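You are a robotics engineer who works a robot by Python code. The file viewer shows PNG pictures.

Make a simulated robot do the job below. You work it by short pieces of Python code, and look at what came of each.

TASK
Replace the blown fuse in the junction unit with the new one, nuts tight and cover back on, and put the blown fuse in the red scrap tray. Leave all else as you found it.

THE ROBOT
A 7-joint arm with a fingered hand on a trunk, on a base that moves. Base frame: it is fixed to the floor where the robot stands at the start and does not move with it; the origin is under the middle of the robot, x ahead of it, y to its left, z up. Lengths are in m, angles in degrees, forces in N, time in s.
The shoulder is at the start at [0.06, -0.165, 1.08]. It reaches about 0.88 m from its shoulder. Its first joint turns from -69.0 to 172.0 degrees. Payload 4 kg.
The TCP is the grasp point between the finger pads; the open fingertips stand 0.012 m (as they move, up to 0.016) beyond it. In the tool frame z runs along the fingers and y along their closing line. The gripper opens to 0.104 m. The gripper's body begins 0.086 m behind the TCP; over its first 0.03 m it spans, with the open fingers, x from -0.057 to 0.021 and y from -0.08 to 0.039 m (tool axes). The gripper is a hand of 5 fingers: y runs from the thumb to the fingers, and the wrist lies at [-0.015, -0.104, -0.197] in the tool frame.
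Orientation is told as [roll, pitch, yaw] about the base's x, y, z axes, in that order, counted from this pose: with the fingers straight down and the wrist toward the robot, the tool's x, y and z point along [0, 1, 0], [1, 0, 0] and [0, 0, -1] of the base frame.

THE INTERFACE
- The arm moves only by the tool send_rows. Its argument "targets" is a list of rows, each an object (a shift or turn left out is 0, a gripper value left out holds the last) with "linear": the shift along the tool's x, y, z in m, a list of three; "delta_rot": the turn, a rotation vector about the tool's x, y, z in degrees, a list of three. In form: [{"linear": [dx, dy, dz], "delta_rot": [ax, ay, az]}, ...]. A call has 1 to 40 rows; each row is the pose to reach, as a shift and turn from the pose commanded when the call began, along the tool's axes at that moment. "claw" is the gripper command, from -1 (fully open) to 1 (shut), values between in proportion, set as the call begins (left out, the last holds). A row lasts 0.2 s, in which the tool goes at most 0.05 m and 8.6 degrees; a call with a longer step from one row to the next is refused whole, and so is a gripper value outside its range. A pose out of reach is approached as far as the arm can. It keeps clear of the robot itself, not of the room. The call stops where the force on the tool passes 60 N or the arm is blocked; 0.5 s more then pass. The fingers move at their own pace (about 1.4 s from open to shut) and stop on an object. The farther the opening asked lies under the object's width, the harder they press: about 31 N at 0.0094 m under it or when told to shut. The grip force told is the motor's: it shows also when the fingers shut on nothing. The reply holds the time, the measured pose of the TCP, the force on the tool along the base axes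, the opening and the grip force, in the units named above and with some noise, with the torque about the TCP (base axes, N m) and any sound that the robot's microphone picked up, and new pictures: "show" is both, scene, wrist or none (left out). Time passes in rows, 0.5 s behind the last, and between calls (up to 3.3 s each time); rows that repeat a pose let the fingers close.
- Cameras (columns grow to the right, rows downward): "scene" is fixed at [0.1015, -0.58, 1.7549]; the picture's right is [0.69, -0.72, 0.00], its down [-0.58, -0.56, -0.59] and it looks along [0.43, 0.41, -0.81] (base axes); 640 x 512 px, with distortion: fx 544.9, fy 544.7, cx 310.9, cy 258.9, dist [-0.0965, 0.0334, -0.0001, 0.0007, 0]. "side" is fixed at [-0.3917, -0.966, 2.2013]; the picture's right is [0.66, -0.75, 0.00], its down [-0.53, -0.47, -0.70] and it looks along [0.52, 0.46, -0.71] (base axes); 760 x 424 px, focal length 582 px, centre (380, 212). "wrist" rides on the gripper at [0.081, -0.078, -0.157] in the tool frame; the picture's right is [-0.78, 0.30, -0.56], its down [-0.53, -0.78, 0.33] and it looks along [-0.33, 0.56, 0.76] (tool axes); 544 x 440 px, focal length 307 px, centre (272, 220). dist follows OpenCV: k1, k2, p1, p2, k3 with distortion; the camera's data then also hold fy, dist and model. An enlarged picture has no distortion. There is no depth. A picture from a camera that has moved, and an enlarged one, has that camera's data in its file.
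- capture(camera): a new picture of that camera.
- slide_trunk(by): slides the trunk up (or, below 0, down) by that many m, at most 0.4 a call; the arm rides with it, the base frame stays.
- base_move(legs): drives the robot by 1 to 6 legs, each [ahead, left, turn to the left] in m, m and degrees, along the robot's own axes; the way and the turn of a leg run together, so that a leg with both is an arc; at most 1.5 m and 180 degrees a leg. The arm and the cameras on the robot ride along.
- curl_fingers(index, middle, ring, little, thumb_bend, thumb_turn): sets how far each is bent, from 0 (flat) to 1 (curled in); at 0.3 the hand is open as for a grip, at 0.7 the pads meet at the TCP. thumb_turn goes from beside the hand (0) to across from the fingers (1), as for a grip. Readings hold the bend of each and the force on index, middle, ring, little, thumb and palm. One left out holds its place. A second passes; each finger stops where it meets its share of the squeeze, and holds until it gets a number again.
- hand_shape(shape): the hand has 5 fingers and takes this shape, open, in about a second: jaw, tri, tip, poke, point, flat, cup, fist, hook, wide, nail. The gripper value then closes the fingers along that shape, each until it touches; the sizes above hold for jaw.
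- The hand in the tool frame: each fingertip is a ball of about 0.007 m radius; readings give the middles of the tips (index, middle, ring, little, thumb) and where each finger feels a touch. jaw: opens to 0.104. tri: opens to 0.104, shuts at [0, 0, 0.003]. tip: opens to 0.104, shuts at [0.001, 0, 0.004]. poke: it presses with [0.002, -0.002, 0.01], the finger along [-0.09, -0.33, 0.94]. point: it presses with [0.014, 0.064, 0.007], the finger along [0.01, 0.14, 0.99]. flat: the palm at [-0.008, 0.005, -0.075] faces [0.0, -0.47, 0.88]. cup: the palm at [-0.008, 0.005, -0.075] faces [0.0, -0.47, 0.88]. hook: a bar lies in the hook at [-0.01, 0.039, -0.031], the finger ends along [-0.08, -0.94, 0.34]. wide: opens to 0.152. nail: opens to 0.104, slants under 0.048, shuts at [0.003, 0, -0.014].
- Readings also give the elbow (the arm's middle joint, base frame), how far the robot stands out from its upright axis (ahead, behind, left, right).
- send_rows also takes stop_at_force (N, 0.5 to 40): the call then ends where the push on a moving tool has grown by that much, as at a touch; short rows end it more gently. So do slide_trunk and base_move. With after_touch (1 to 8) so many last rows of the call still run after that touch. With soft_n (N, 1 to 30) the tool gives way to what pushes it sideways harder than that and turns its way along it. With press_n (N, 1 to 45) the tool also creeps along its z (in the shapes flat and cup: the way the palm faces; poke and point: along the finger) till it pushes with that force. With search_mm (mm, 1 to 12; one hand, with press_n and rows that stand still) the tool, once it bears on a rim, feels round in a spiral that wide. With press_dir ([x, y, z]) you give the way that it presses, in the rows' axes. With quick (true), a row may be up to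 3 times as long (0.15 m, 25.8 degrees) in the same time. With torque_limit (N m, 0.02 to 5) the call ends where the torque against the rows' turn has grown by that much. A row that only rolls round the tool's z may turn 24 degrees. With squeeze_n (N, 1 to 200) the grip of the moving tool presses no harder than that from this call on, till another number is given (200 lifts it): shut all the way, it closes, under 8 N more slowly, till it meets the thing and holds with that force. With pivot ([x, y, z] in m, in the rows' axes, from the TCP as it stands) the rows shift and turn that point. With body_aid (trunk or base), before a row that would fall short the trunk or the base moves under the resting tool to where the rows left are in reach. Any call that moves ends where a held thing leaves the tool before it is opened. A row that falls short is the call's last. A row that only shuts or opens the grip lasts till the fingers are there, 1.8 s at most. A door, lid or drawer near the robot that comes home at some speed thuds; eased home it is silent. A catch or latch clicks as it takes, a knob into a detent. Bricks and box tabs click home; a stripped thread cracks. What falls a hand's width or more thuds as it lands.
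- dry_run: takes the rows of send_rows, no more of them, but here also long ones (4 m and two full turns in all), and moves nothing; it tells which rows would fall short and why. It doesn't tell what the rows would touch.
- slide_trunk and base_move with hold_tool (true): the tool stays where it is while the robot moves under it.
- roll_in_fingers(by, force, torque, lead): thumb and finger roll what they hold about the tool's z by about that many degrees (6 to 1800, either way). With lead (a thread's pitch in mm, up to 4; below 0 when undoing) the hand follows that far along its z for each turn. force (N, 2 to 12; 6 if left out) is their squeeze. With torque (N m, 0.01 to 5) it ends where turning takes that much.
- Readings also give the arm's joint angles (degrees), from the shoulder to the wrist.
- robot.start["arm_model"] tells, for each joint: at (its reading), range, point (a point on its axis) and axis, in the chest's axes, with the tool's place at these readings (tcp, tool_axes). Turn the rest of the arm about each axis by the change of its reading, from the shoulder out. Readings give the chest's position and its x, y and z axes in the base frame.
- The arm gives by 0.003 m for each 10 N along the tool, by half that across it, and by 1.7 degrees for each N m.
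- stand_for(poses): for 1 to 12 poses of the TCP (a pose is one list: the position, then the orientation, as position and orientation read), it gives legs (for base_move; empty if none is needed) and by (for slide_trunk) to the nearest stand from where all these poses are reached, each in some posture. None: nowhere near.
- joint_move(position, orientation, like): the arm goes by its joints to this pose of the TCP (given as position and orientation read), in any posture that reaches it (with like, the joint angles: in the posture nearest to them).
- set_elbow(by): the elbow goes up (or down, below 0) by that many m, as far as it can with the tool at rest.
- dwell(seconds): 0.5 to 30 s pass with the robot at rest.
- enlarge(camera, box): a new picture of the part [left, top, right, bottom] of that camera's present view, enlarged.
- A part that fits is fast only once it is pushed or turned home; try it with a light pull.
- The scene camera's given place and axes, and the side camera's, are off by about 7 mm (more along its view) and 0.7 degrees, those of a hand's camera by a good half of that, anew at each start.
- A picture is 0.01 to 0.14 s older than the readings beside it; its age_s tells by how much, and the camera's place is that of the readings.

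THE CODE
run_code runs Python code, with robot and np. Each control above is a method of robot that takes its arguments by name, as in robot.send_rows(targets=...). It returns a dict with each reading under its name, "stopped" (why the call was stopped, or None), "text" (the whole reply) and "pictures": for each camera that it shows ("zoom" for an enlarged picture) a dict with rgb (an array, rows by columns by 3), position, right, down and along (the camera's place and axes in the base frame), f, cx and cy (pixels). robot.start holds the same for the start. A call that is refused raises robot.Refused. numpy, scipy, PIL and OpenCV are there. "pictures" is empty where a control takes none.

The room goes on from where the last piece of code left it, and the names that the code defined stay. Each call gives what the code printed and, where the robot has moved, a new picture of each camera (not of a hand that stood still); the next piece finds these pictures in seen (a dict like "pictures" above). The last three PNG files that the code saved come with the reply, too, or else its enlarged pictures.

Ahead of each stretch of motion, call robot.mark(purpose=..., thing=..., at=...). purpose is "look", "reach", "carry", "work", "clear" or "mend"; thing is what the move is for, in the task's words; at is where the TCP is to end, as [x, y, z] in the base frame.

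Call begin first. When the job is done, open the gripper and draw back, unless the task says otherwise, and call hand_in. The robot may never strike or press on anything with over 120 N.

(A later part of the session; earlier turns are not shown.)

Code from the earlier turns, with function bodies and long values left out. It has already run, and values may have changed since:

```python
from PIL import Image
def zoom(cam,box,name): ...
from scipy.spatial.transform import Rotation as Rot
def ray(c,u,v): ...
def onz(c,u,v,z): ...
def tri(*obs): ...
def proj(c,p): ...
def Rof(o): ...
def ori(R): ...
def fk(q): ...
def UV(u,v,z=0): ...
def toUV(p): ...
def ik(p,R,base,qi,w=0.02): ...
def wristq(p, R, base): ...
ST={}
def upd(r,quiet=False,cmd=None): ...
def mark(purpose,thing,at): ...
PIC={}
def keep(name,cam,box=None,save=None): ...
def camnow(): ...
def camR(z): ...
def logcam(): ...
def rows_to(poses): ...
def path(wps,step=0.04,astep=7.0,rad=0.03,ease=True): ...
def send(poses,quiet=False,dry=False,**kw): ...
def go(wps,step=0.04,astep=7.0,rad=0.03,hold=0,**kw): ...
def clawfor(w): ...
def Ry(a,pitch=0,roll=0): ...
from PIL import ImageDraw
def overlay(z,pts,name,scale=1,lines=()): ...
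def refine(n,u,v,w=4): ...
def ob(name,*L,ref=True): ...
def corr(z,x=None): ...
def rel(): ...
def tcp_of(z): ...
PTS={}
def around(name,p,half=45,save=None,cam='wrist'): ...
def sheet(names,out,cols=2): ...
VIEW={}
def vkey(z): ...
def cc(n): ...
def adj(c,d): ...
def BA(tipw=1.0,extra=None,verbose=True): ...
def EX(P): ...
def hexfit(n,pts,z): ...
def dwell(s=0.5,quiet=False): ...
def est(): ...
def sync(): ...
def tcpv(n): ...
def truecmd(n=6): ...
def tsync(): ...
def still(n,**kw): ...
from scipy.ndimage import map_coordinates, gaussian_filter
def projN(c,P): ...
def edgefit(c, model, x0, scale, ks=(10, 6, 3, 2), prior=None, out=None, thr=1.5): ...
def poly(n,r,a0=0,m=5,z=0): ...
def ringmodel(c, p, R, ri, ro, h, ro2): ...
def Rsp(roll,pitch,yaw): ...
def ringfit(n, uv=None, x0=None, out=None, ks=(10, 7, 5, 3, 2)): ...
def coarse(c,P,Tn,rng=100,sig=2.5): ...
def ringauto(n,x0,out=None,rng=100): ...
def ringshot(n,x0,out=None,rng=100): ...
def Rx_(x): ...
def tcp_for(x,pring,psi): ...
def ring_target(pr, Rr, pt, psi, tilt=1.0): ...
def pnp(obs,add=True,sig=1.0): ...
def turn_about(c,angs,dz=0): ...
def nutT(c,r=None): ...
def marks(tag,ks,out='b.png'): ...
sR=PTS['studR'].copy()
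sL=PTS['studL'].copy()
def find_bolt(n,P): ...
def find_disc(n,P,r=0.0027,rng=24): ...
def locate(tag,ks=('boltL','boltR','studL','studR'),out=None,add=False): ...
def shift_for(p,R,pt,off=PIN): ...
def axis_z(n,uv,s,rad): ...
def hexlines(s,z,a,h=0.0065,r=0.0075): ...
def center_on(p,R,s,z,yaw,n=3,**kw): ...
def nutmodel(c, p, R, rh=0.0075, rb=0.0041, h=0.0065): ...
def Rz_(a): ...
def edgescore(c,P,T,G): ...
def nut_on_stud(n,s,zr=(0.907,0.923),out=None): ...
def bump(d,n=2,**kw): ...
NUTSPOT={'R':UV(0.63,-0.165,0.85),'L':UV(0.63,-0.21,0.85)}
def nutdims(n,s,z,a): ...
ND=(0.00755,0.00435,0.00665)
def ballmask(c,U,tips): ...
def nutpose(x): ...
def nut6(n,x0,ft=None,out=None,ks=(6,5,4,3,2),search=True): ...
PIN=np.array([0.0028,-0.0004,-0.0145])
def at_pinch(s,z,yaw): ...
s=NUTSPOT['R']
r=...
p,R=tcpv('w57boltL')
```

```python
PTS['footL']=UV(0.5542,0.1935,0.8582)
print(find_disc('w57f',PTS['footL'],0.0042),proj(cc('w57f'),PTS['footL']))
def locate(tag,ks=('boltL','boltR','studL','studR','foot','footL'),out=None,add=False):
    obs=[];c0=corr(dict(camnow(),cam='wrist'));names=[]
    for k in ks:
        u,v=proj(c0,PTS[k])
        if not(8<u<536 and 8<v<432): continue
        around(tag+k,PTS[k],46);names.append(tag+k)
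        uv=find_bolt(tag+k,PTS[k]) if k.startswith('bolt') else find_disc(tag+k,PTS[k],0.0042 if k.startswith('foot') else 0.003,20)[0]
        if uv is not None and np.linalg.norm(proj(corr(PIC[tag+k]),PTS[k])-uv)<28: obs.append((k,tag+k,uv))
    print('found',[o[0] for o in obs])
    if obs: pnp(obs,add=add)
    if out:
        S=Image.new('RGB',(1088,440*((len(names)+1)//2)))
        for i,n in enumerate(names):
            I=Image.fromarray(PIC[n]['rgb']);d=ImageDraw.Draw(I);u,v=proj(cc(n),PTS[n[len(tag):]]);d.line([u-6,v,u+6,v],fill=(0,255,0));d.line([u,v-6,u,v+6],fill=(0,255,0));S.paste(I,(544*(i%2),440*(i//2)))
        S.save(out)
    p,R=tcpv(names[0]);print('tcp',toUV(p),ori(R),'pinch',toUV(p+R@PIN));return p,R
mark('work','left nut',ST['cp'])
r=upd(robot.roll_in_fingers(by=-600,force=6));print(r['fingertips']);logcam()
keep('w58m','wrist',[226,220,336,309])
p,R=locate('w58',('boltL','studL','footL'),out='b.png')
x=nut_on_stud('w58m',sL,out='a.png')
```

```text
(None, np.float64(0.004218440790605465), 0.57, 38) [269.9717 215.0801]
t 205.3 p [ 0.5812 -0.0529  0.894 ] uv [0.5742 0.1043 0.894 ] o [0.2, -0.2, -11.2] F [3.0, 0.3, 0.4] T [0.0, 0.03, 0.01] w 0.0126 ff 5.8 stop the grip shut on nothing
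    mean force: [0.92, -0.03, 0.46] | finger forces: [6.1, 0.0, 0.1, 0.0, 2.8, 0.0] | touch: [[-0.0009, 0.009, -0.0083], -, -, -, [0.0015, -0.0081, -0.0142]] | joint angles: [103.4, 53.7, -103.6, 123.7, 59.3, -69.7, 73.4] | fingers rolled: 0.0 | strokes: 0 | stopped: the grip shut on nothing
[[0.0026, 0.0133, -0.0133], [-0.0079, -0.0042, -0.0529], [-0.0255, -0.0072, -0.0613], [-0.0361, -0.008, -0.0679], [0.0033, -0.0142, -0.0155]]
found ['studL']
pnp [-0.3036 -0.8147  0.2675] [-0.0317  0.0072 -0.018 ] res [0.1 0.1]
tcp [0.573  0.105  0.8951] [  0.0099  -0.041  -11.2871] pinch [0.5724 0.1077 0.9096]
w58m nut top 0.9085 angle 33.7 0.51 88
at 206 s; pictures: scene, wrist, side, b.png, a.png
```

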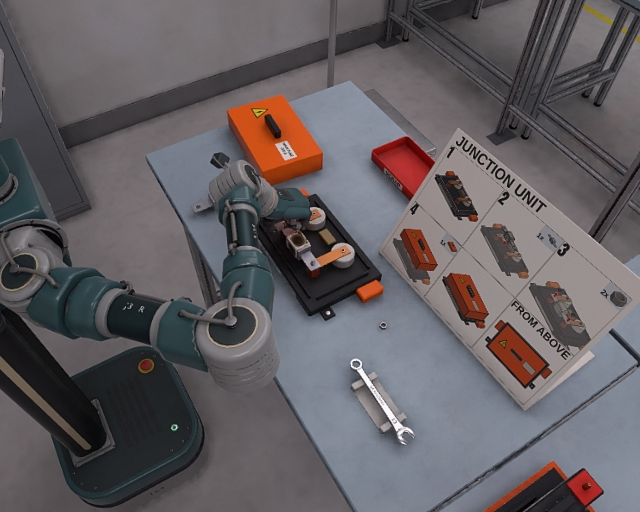

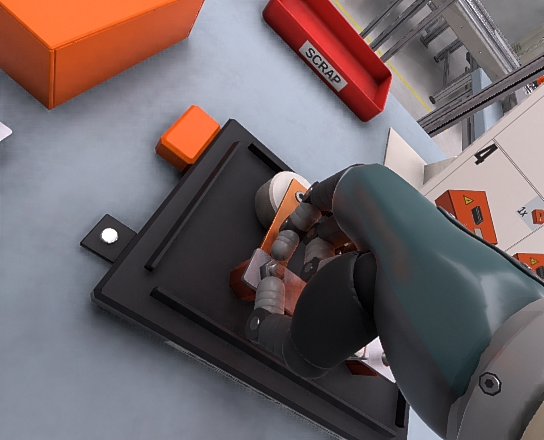

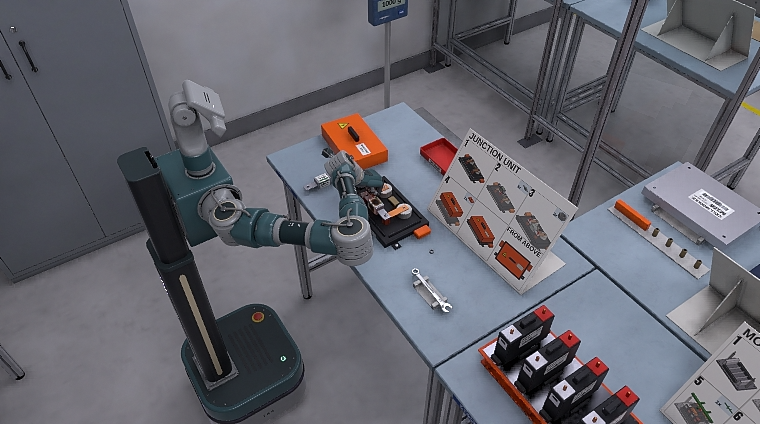

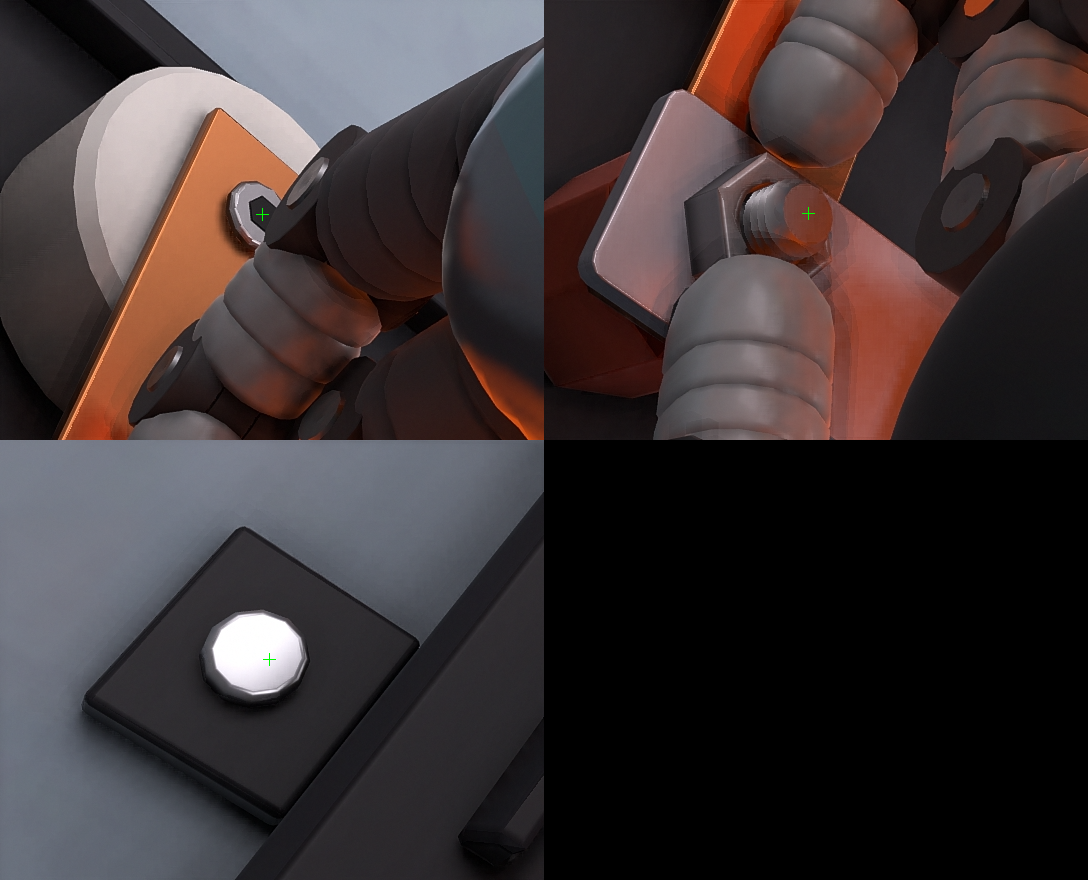

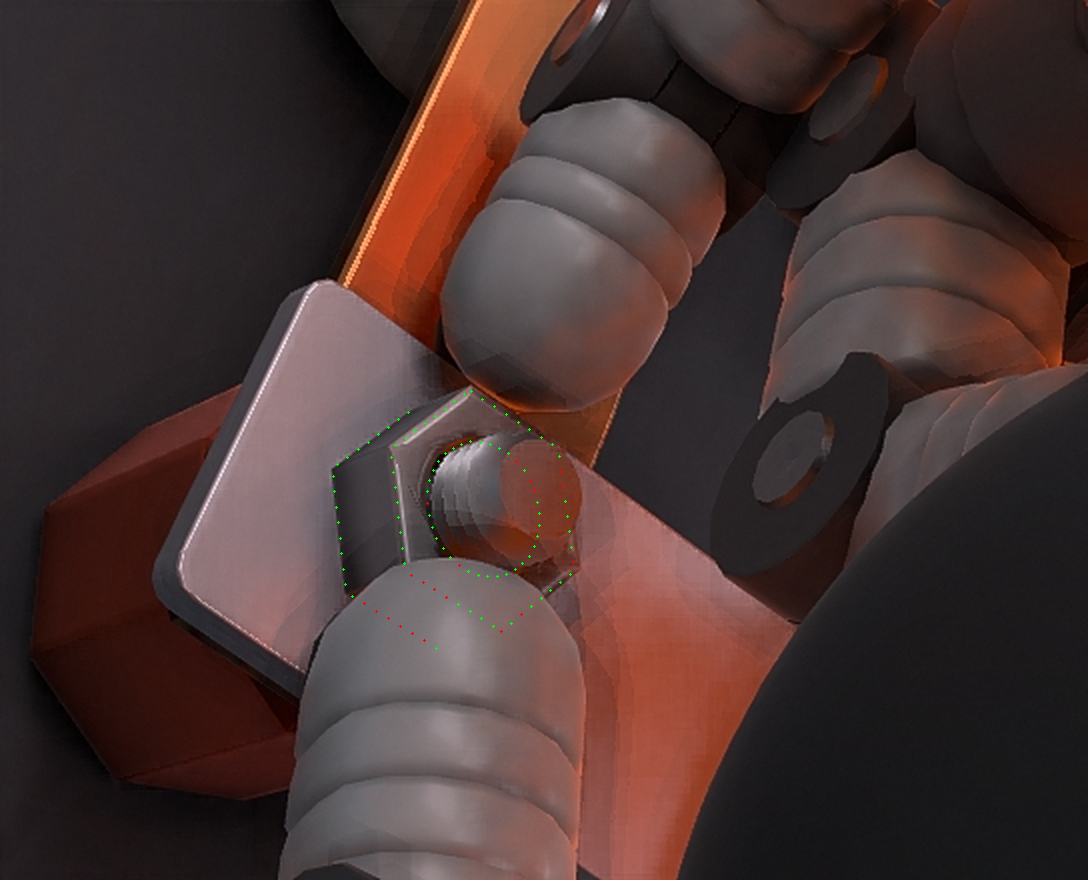

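```python
mark('mend','left nut',ST['cp']+[0,0,0.001])
tsync();r=bump(UV(-0.0003,-0.0002,0.0011),2,claw=clawfor(0.019))
p,R=locate('w59',('boltL','studL'))
mark('work','left nut',ST['cp'])
r=upd(robot.roll_in_fingers(by=-600,force=6));print(r['fingertips']);logcam()
keep('w60m','wrist',[226,220,336,309])
p,R=locate('w60',('boltL','studL'))
x=nut_on_stud('w60m',sL,out='a.png')
```

```text
t 206.7 p [ 0.5799 -0.0519  0.8947] uv [0.5727 0.105  0.8947] o [0.1, -0.2, -11.3] F [0.3, 0.0, 0.3] T [0.01, -0.04, -0.01] w 0.018 ff 0.0 stop None
    finger forces: [0.0, 0.2, 0.0, 0.1, 0.1, 0.0] | joint angles: [103.4, 53.8, -103.6, 123.7, 59.4, -69.7, 73.3] | joints allow a turn about the tool's z of: [110.0, -220.0]
found ['studL']
pnp [ 0.1608 -0.8396  0.5378] [-0.038  -0.0145 -0.0061] res [ 0.2 -0. ]
tcp [0.573  0.1039 0.8945] [  0.0261  -0.1392 -11.3179] pinch [0.5724 0.1066 0.909 ]
t 215.5 p [ 0.5813 -0.0538  0.8958] uv [0.5745 0.1035 0.8958] o [0.1, -0.2, -11.3] F [3.7, -0.8, -1.3] T [-0.01, 0.0, 0.03] w 0.0114 ff 5.7 stop thumb and finger are shut, and hold nothing between them
    mean force: [2.87, -0.68, -0.34] | finger forces: [6.2, 0.0, 0.0, 0.0, 2.9, 0.0] | touch: [[-0.0009, 0.009, -0.0068], -, -, -, [0.0021, -0.0076, -0.0139]] | joint angles: [103.5, 53.8, -103.6, 123.6, 59.4, -69.7, 73.2] | fingers rolled: 0.0 | strokes: 0 | stopped: thumb and finger are shut, and hold nothing between them
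[[0.0027, 0.0125, -0.0134], [-0.0076, -0.0036, -0.058], [-0.0252, -0.0054, -0.0647], [-0.0373, -0.0057, -0.0695], [0.0034, -0.0139, -0.0155]]
found ['studL']
pnp [-0.3514 -0.1002 -0.0717] [-0.0022  0.0147 -0.0104] res [-0.   0.1]
tcp [0.5739 0.1043 0.8957] [  0.0358  -0.115  -11.3036] pinch [0.5733 0.107  0.9102]
w60m nut top 0.9088 angle 31.6 0.56 80
at 216 s; pictures: scene, wrist, side, a.png
```

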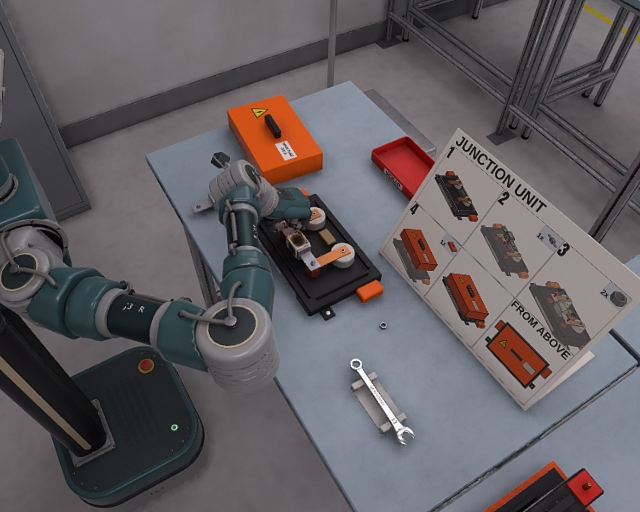

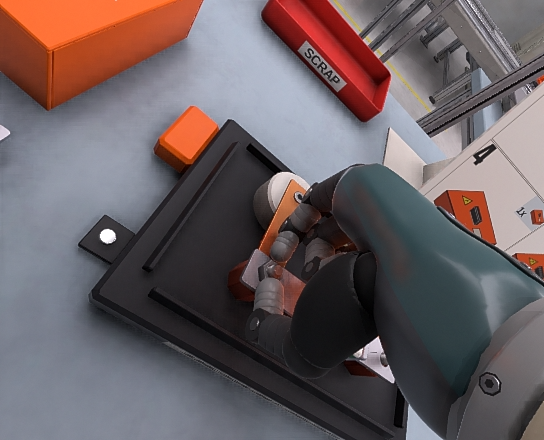

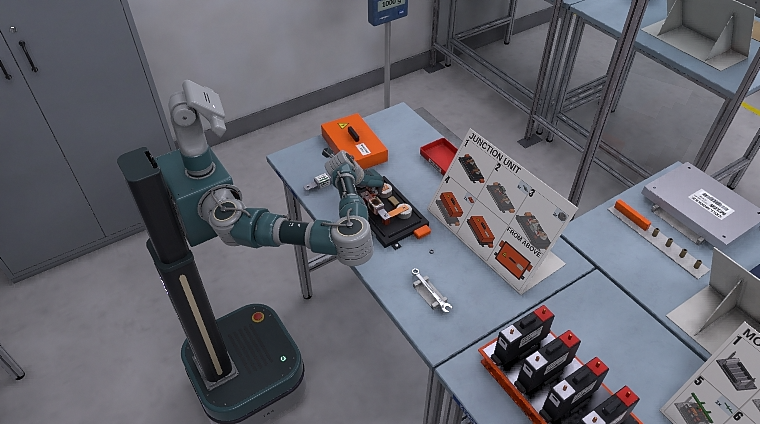

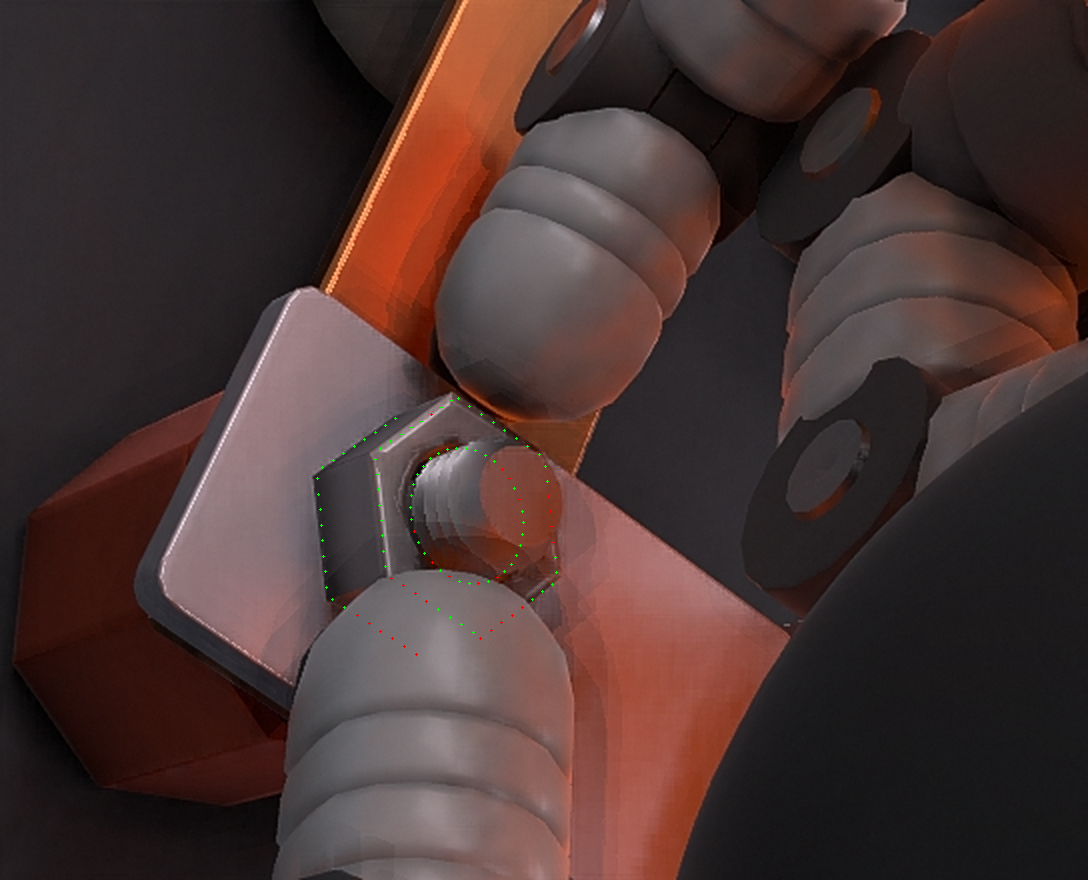

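```python
mark('mend','left nut',ST['cp']+[0,0,0.001])
tsync();print(toUV(ST['cp']),ori(ST['cR']))
Rt=Rot.from_rotvec(UV(0,1,0)*np.radians(-2.0)).as_matrix()@ST['cR']
pin=ST['cp']+ST['cR']@PIN+UV(-0.0003,0.0003,0.0008)
r=send([(pin-Rt@PIN,Rt)]*2,claw=clawfor(0.019))
p,R=locate('w61',('boltL','studL'))
r=still(1,claw=1.0,squeeze_n=6);print(r['fingertips'])
keep('w61m','wrist',[226,220,336,309],'a.png')
```

```text
[0.5733 0.1043 0.8952] [ -0.2951  -0.1339 -10.8227]
t 216.8 p [ 0.5806 -0.0511  0.8949] uv [0.5731 0.1059 0.8949] o [0.0, -2.0, -11.3] F [-0.1, -0.3, 0.0] T [0.0, -0.01, -0.02] w 0.0183 ff 0.1 stop None
    finger forces: [0.1, 0.1, 0.1, 0.0, 0.1, 0.1] | joint angles: [103.1, 54.2, -103.6, 125.0, 56.7, -69.7, 74.9] | joints allow a turn about the tool's z of: [110.0, -220.0]
found ['boltL', 'studL']
pnp [ 0.1201  0.2799 -0.0162] [0.0176 0.0017 0.0327] res [-0.3 -0.2  0.2  0.1]
tcp [0.5727 0.1052 0.8963] [  0.0752  -1.9896 -11.2958] pinch [0.5716 0.1079 0.9107]
t 218.3 p [ 0.5816 -0.0522  0.8974] uv [0.5744 0.1051 0.8974] o [0.0, -2.0, -11.3] F [0.5, -0.2, 0.2] T [0.04, 0.0, 0.0] w 0.0088 ff 5.5 stop None
    mean force: [0.62, -0.37, 0.35] | finger forces: [5.6, 0.1, 0.1, 0.1, 4.4, 0.0] | touch: [[0.0014, 0.0059, -0.0087], -, -, -, [0.0011, -0.0067, -0.0098]] | joint angles: [103.2, 54.2, -103.6, 125.0, 56.8, -69.7, 74.9] | joints allow a turn about the tool's z of: [110.0, -220.0]
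[[0.004, 0.0108, -0.0137], [-0.0084, -0.0041, -0.0557], [-0.0251, -0.0074, -0.0621], [-0.0361, -0.0078, -0.0668], [0.0033, -0.0121, -0.0164]]
at 218 s; pictures: scene, wrist, side, a.png
```

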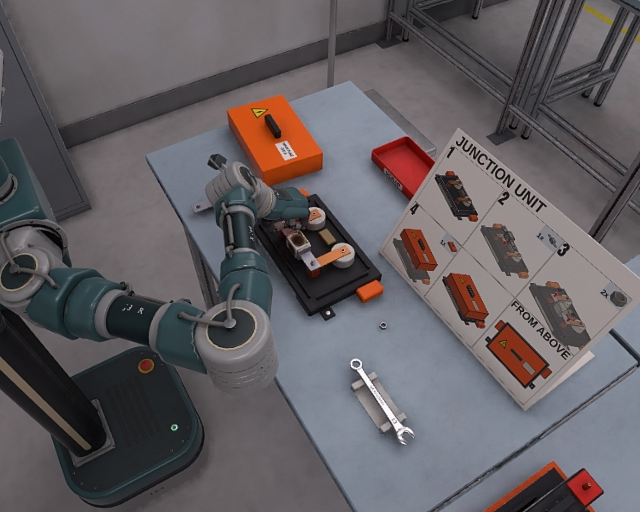

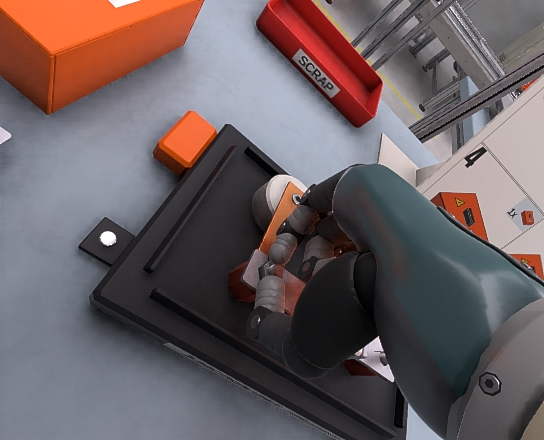

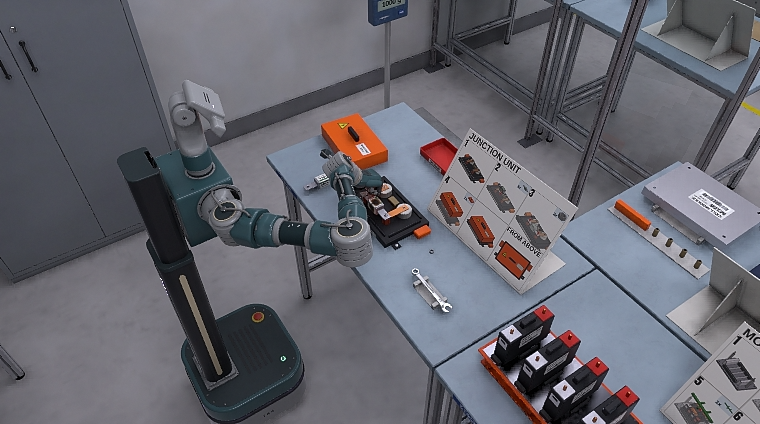

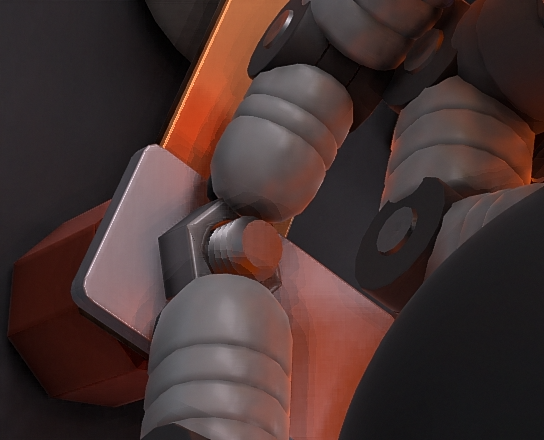

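```python
mark('work','left nut',ST['cp'])
r=upd(robot.roll_in_fingers(by=-600,force=6));print(r['fingertips']);logcam()
keep('w62m','wrist',[226,220,336,309])
p,R=locate('w62',('boltL','studL'))
x=nut_on_stud('w62m',sL,out='a.png')
```

```text
t 242.7 p [ 0.5804 -0.0522  0.897 ] uv [0.5732 0.1048 0.897 ] o [0.0, -2.0, -11.3] F [0.4, 0.2, 0.4] T [0.0, 0.02, -0.04] w 0.015 ff 0.0 stop None
    finger forces: [0.0, 0.0, 0.0, 0.0, 0.0, 0.0] | joint angles: [103.1, 54.2, -103.6, 125.1, 56.7, -69.7, 74.9] | fingers rolled: -444.0 | strokes: 12
[[0.0083, 0.015, -0.0132], [-0.0082, -0.0044, -0.0478], [-0.0254, -0.0082, -0.0557], [-0.0359, -0.0075, -0.0614], [-0.0023, -0.0152, -0.0155]]
found []
tcp [0.5728 0.1043 0.8965] [ -0.0772  -2.0757 -11.338 ] pinch [0.5717 0.1071 0.9109]
w62m nut top 0.9114 angle 10.5 0.56 87
at 243 s; pictures: scene, wrist, side, a.png
```

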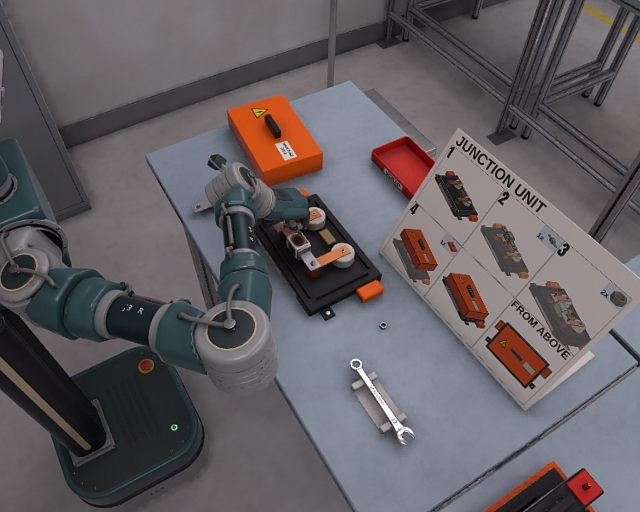

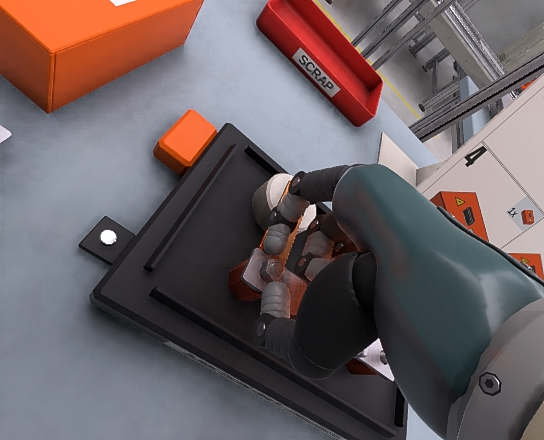

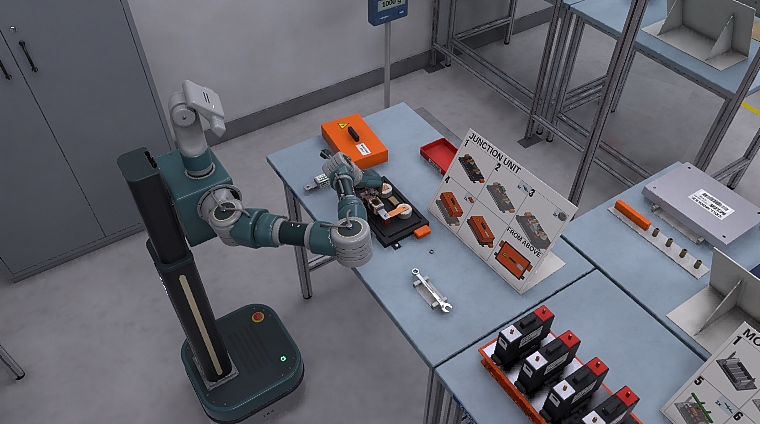

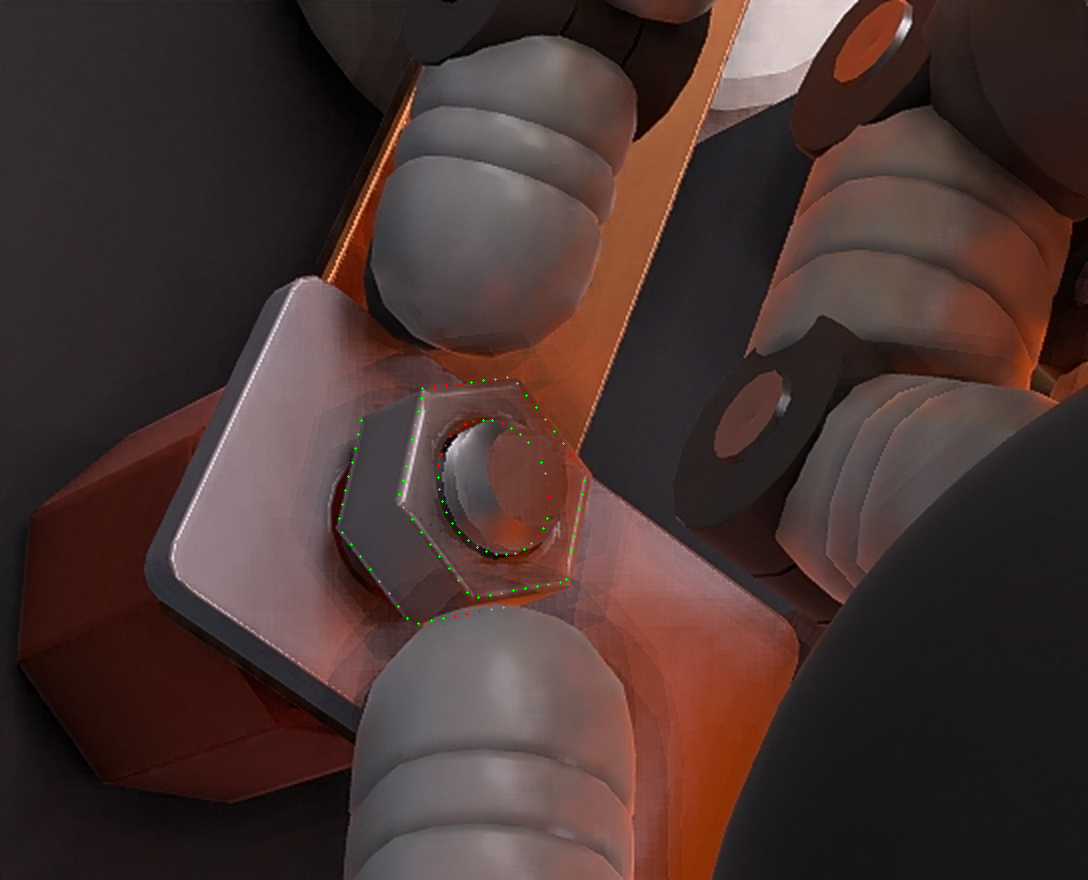

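```python
r=upd(robot.roll_in_fingers(by=-600,force=6));print(r['fingertips']);logcam()
keep('w63m','wrist',[226,220,336,309])
p,R=locate('w63',('boltL','studL'))
x=nut_on_stud('w63m',sL,out='a.png')
```

```text
t 269.0 p [ 0.5805 -0.0521  0.897 ] uv [0.5733 0.1049 0.897 ] o [0.0, -2.0, -11.3] F [-0.2, 0.7, -0.6] T [0.02, 0.0, -0.02] w 0.0178 ff 0.0 stop None
    mean force: [-0.06, -0.67, 0.17] | finger forces: [0.1, 0.1, 0.0, 0.1, 0.0, 0.1] | joint angles: [103.1, 54.2, -103.6, 125.1, 56.7, -69.7, 74.9] | fingers rolled: -474.0 | strokes: 12
[[0.0088, 0.016, -0.0141], [-0.0081, -0.0029, -0.0498], [-0.025, -0.0067, -0.0564], [-0.0371, -0.0066, -0.0631], [-0.0038, -0.0143, -0.0162]]
found ['studL']
pnp [ 0.0408  0.1069 -0.0521] [ 0.0057 -0.0007  0.0031] res [-0. -0.]
tcp [0.5729 0.1046 0.8964] [ -0.0675  -2.0755 -11.33  ] pinch [0.5718 0.1073 0.9109]
w63m nut top 0.9142 angle 17.3 1.17 96
at 269 s; pictures: scene, wrist, side, a.png
```

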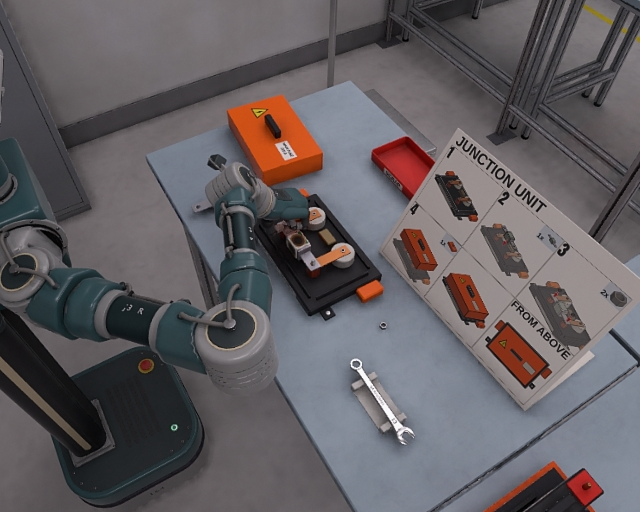

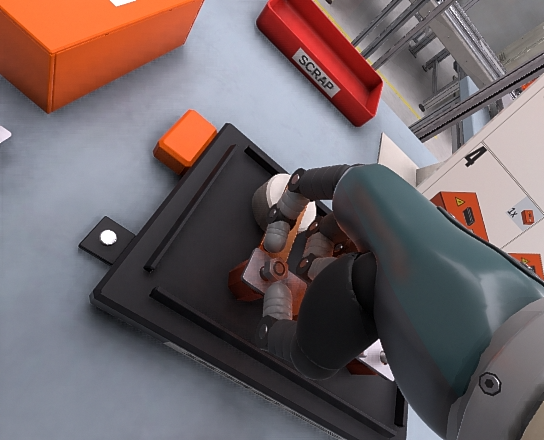

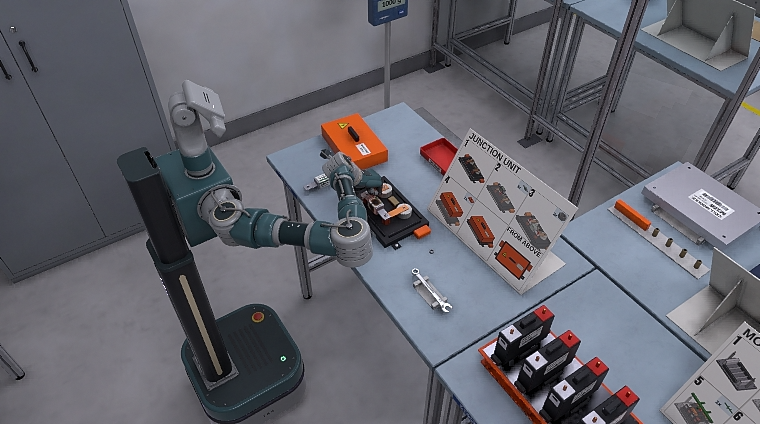

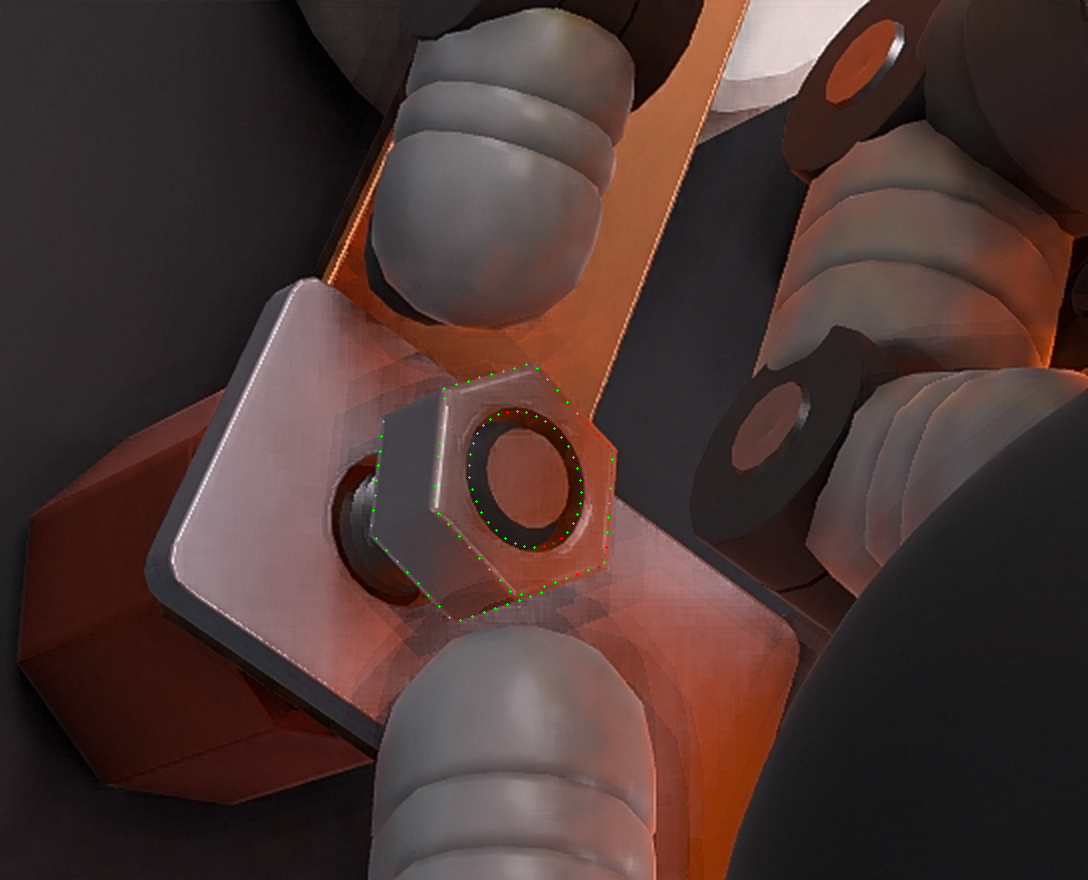

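```python
mark('reach','left nut',ST['cp'])
r=still(3,claw=1.0,squeeze_n=15);print(r['fingertips'])
keep('w64m','wrist',[226,220,336,309],'a.png')
if np.linalg.norm(r['mean force'][:2])<1.2:
    mark('carry','left nut',NUTSPOT['L']-[0,0,0.007])
    tsync();p0=ST['cp'].copy()
    r=send([(p0+[0,0,dz],ST['cR']) for dz in (0.001,0.0025,0.004,0.006,0.009,0.014)],stop_at_force=5);print(r['fingertips'])
    keep('w65m','wrist',[226,220,336,309],'b.png')
```

```text
t 270.7 p [ 0.5807 -0.052   0.897 ] uv [0.5735 0.1051 0.897 ] o [0.0, -2.0, -11.3] F [0.8, 0.3, 0.8] T [-0.01, 0.03, -0.01] w 0.0075 ff 14.9 stop None
    mean force: [0.39, -0.35, 0.15] | finger forces: [12.5, 0.0, 0.1, 0.0, 11.8, 0.1] | touch: [[0.0039, 0.0056, -0.0145], -, -, -, [0.0025, -0.007, -0.0163]] | joint angles: [103.2, 54.2, -103.6, 125.1, 56.7, -69.7, 74.9] | joints allow a turn about the tool's z of: [110.0, -220.0]
[[0.0031, 0.0098, -0.0143], [-0.009, -0.0031, -0.0565], [-0.0246, -0.0063, -0.0643], [-0.0359, -0.0066, -0.0691], [0.0019, -0.0119, -0.0156]]
t 272.3 p [ 0.5802 -0.0527  0.91  ] uv [0.5732 0.1043 0.91  ] o [0.0, -2.0, -11.3] F [-0.2, -0.3, -0.7] T [0.01, 0.01, -0.01] w 0.0072 ff 15.1 stop None
    finger forces: [12.3, 0.0, 0.2, 0.0, 12.2, 0.0] | touch: [[0.0027, 0.0061, -0.0139], -, -, -, [0.0021, -0.0067, -0.016]] | joint angles: [104.4, 54.4, -102.5, 125.0, 58.9, -70.7, 73.8] | joints allow a turn about the tool's z of: [110.0, -220.0]
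[[0.0031, 0.0098, -0.0143], [-0.0091, -0.0023, -0.0598], [-0.0249, -0.0054, -0.0649], [-0.0371, -0.0057, -0.0699], [0.0019, -0.0119, -0.0156]]
at 272 s; pictures: scene, wrist, side, a.png, b.png
```

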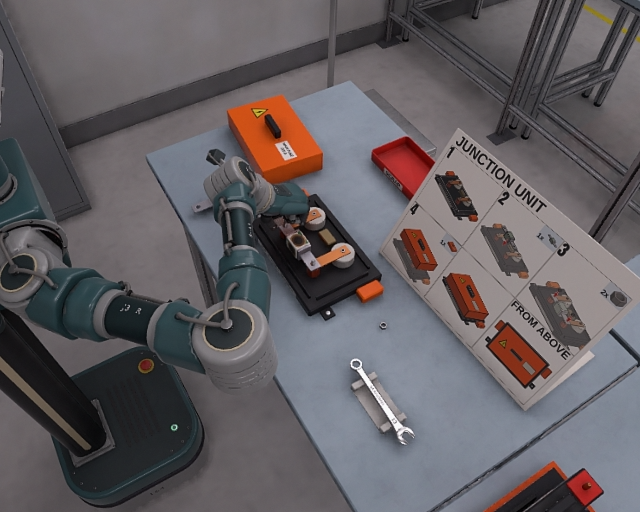

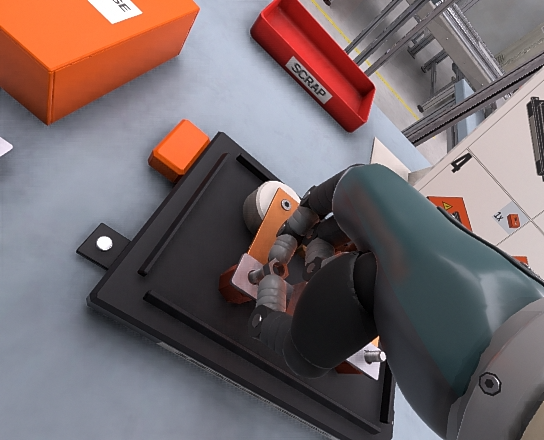

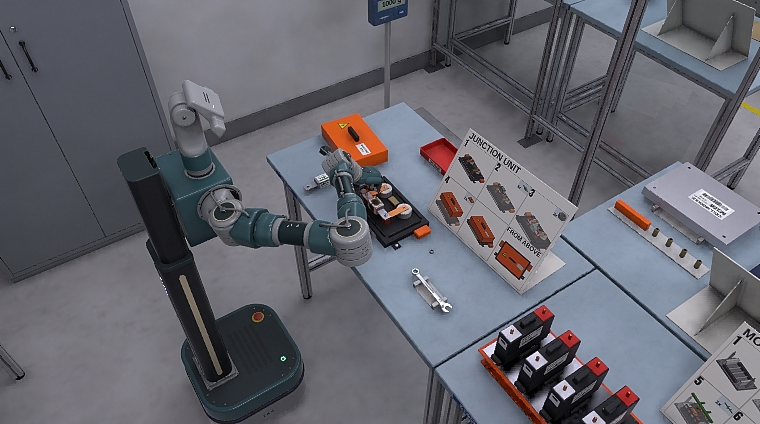

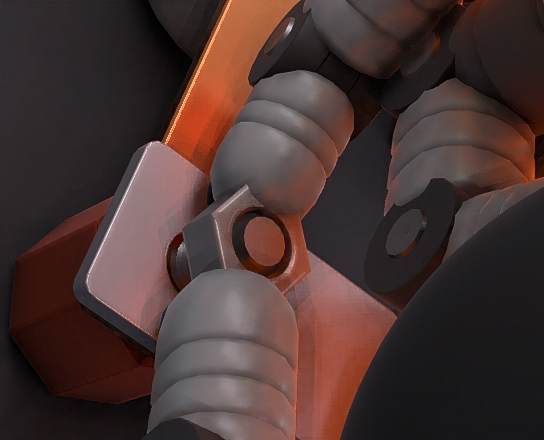

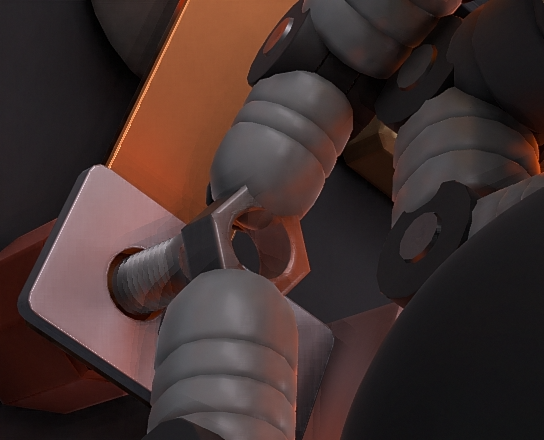

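```python
s=NUTSPOT['L']
r=go([at_pinch(sL,0.945,4),at_pinch(UV(0.61,-0.10),0.94,1),at_pinch(s,0.915,0),at_pinch(s,0.869,0)],step=0.035,rad=0.02)
r=go([at_pinch(s,0.853,0)],step=0.003,stop_at_force=2.0);print(r['fingertips'])
keep('w66m','wrist',[226,220,336,309],'a.png')
if r['stopped'] and ST['p'][2]<0.846:
    mark('clear','left nut',ST['cp']+[0,0,0.03])
    tsync();r=still(1,claw=clawfor(0.022))
    keep('w67m','wrist',[226,220,336,309],'b.png');keep('w67','wrist')
```

```text
t 275.5 p [ 0.5518 -0.3751  0.8535] uv [ 0.632  -0.214   0.8535] o [0.1, -0.3, -15.5] F [0.7, 0.0, 0.3] T [-0.02, -0.02, 0.0] w 0.007 ff 14.9 stop None
    finger forces: [12.2, 0.0, 0.0, 0.0, 12.0, 0.1] | touch: [[0.0029, 0.0057, -0.0142], -, -, -, [0.0021, -0.0078, -0.0161]] | joint angles: [96.9, 78.8, -103.3, 91.0, 80.9, -47.2, 16.7] | joints allow a turn about the tool's z of: [170.0, -100.0]
t 277.3 p [ 0.5524 -0.3742  0.843 ] uv [ 0.6323 -0.213   0.843 ] o [0.1, -0.4, -15.4] F [-0.7, -0.3, -0.2] T [-0.02, -0.01, 0.03] w 0.0072 ff 15.2 stop stopped in row 7: the force on the tool changed by as much as was asked; the commanded pose now lies on the row's line, as far along as the tool got
    finger forces: [12.6, 0.1, 0.0, 0.0, 12.4, 0.0] | touch: [[0.0035, 0.0052, -0.0129], -, -, -, [0.0019, -0.0077, -0.0154]] | joint angles: [95.5, 78.3, -103.5, 90.5, 80.5, -45.5, 17.1] | joints allow a turn about the tool's z of: [170.0, -100.0] | stopped in row 7: the force on the tool changed by as much as was asked; the commanded pose now lies on the row's line, as far along as the tool got
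[[0.0031, 0.0098, -0.0143], [-0.0091, -0.0023, -0.0598], [-0.0249, -0.0054, -0.0649], [-0.0371, -0.0057, -0.0699], [0.0019, -0.0119, -0.0156]]
t 278.8 p [ 0.5523 -0.3743  0.843 ] uv [ 0.6322 -0.2131  0.843 ] o [0.1, -0.4, -15.4] F [-0.1, -0.3, 0.3] T [-0.01, 0.0, -0.01] w 0.0229 ff 0.0 stop None
    mean force: [-0.14, 0.08, 0.18] | finger forces: [0.1, 0.0, 0.0, 0.0, 0.1, 0.0] | joint angles: [95.5, 78.4, -103.5, 90.5, 80.5, -45.5, 17.1] | joints allow a turn about the tool's z of: [170.0, -100.0]
at 279 s; pictures: scene, wrist, side, a.png, b.png
```

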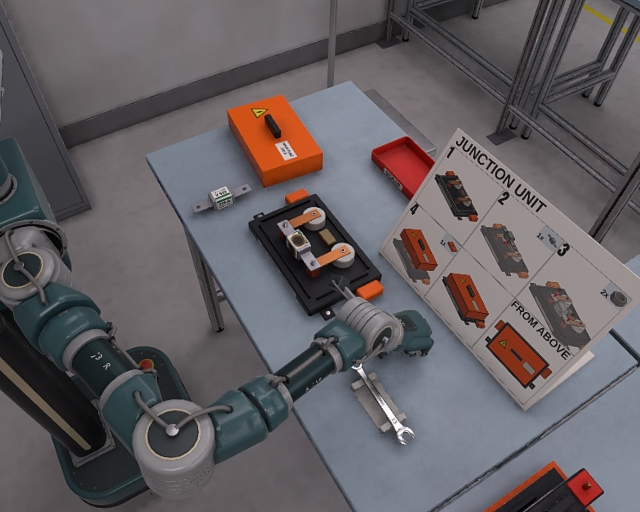

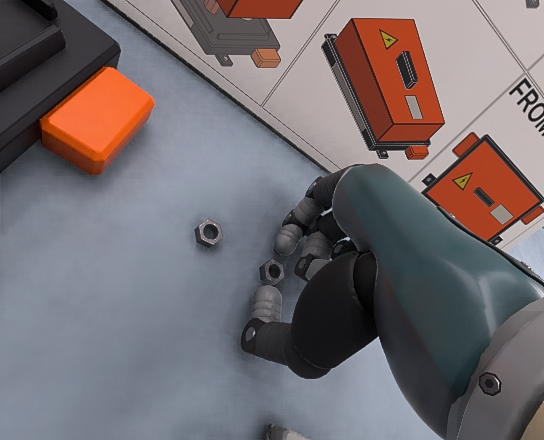

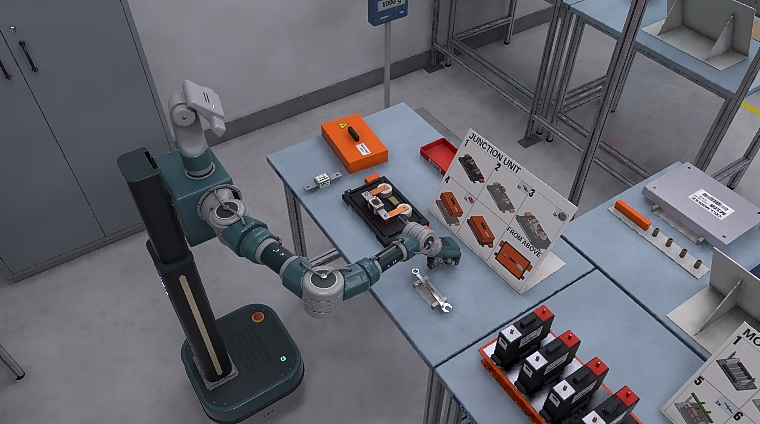

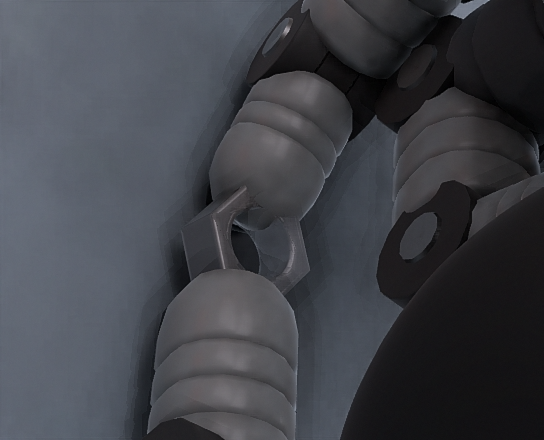

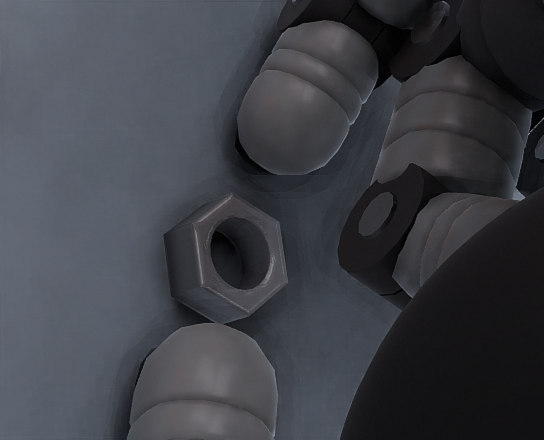

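```python
def nut_flat(n,uv,z=0.8563,out=None):
    c=cc(n);p0=onz(c,*uv,z);G=[np.gradient(gaussian_filter(c['rgb'][...,k].astype(float),1.8)) for k in range(3)];best=(-1,)
    for du in np.arange(-0.003,0.0031,0.0005):
      for dv in np.arange(-0.003,0.0031,0.0005):
        for a in range(0,60,5):
            P,T,v=nutmodel(c,p0+[du,dv,0],Rz_(a),*ND);sc=edgescore(c,P[v],T[v],G)
            if sc>best[0]: best=(sc,p0+[du,dv,0],a)
    m=lambda x,_: nutmodel(c,np.r_[x[:2],z],Rz_(x[2]),*ND)
    x,e,k=edgefit(c,m,[*best[1][:2],best[2]],[1e-3,1e-3,1],ks=(4,3,2),out=out)
    print(n,toUV([x[0],x[1],z]),'angle',round(x[2]%60,1),e,k);return np.r_[x[:2],z],x[2]%60
keep('w67R','wrist',[163,195,255,270])
NUT={'R':nut_flat('w67R',(281,214)),'L':nut_flat('w67m',(241,250))}
nut_flat('w55m',(247,245))
FC=(sL+sR)/2;FC[2]=0.9012
mark('reach','blown fuse',np.r_[FC[:2],0.906])
tsync()
r=go([at_pinch(s,0.93,0),(UV(0.59,-0.06,0.945),Ry(0)),(np.r_[FC[:2],0.955]+UV(0,0.002),Ry(0))],step=0.035,rad=0.025)
cmd=(ST['cp'],ST['cR']);r=upd(robot.hand_shape(shape='tri'),cmd=cmd);print(r['fingertips'])
r=go([(np.r_[FC[:2],0.937]+UV(0,0.002),Ry(0))],step=0.006,hold=1,claw=clawfor(0.052),squeeze_n=15);print(r['fingertips'])
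p,R=locate('w68',('boltL','studL','footL'))
keep('w68m','wrist',[130,190,330,352],'a.png')
```

```text
w67R [ 0.6335 -0.1657  0.8563] angle 36.4 0.5 86
w67m [ 0.6336 -0.211   0.8563] angle 30.5 0.27 100
w55m [ 0.6307 -0.1669  0.8563] angle 36.4 0.28 108
t 281.5 p [ 0.5637 -0.1013  0.9597] uv [0.5703 0.053  0.9597] o [0.5, -0.6, -15.6] F [-0.3, 0.0, 0.6] T [-0.01, 0.0, 0.0] w 0.0232 ff 0.1 stop None
    finger forces: [0.0, 0.0, 0.0, 0.1, 0.0, 0.0] | joint angles: [106.8, 61.8, -95.3, 123.5, 68.2, -76.0, 65.3] | joints allow a turn about the tool's z of: [130.0, -210.0]
t 282.4 p [ 0.5643 -0.1014  0.9605] uv [0.5709 0.0531 0.9605] o [0.6, -0.6, -15.5] F [-0.4, 0.4, -0.3] T [0.02, 0.02, -0.03] w 0.0943 ff 0.1 stop None
    finger forces: [0.0, 0.0, 0.1, 0.0, 0.1, 0.0] | joint angles: [106.8, 61.7, -95.2, 123.3, 68.3, -76.0, 65.2]
[[0.0077, 0.0532, 0.0052], [-0.0086, 0.0563, 0.0039], [-0.0253, -0.0074, -0.0552], [-0.036, -0.0078, -0.0622], [0.0009, -0.0569, 0.002]]
t 283.9 p [ 0.5636 -0.1018  0.9401] uv [0.5703 0.0525 0.9401] o [0.6, -0.6, -15.6] F [0.0, 0.1, -0.2] T [-0.04, -0.02, 0.02] w 0.0521 ff 0.0 stop None
    finger forces: [0.1, 0.1, 0.0, 0.0, 0.0, 0.1] | joint angles: [104.4, 62.1, -96.2, 124.2, 65.2, -74.5, 66.5] | joints allow a turn about the tool's z of: [120.0, -220.0]
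[[0.0079, 0.033, 0.0044], [-0.0088, 0.0319, 0.0037], [-0.0253, -0.0074, -0.0552], [-0.036, -0.0078, -0.0622], [0.0002, -0.0341, 0.0017]]
found ['boltL', 'studL']
pnp [ 0.2468 -0.5039 -0.3392] [-0.0049  0.0264  0.0221] res [-0.9  0.3  0.7 -0.3]
tcp [0.5699 0.0526 0.9406] [  0.517   -0.5162 -15.5045] pinch [0.5693 0.0553 0.9551]
at 284 s; pictures: scene, wrist, side, a.png
```

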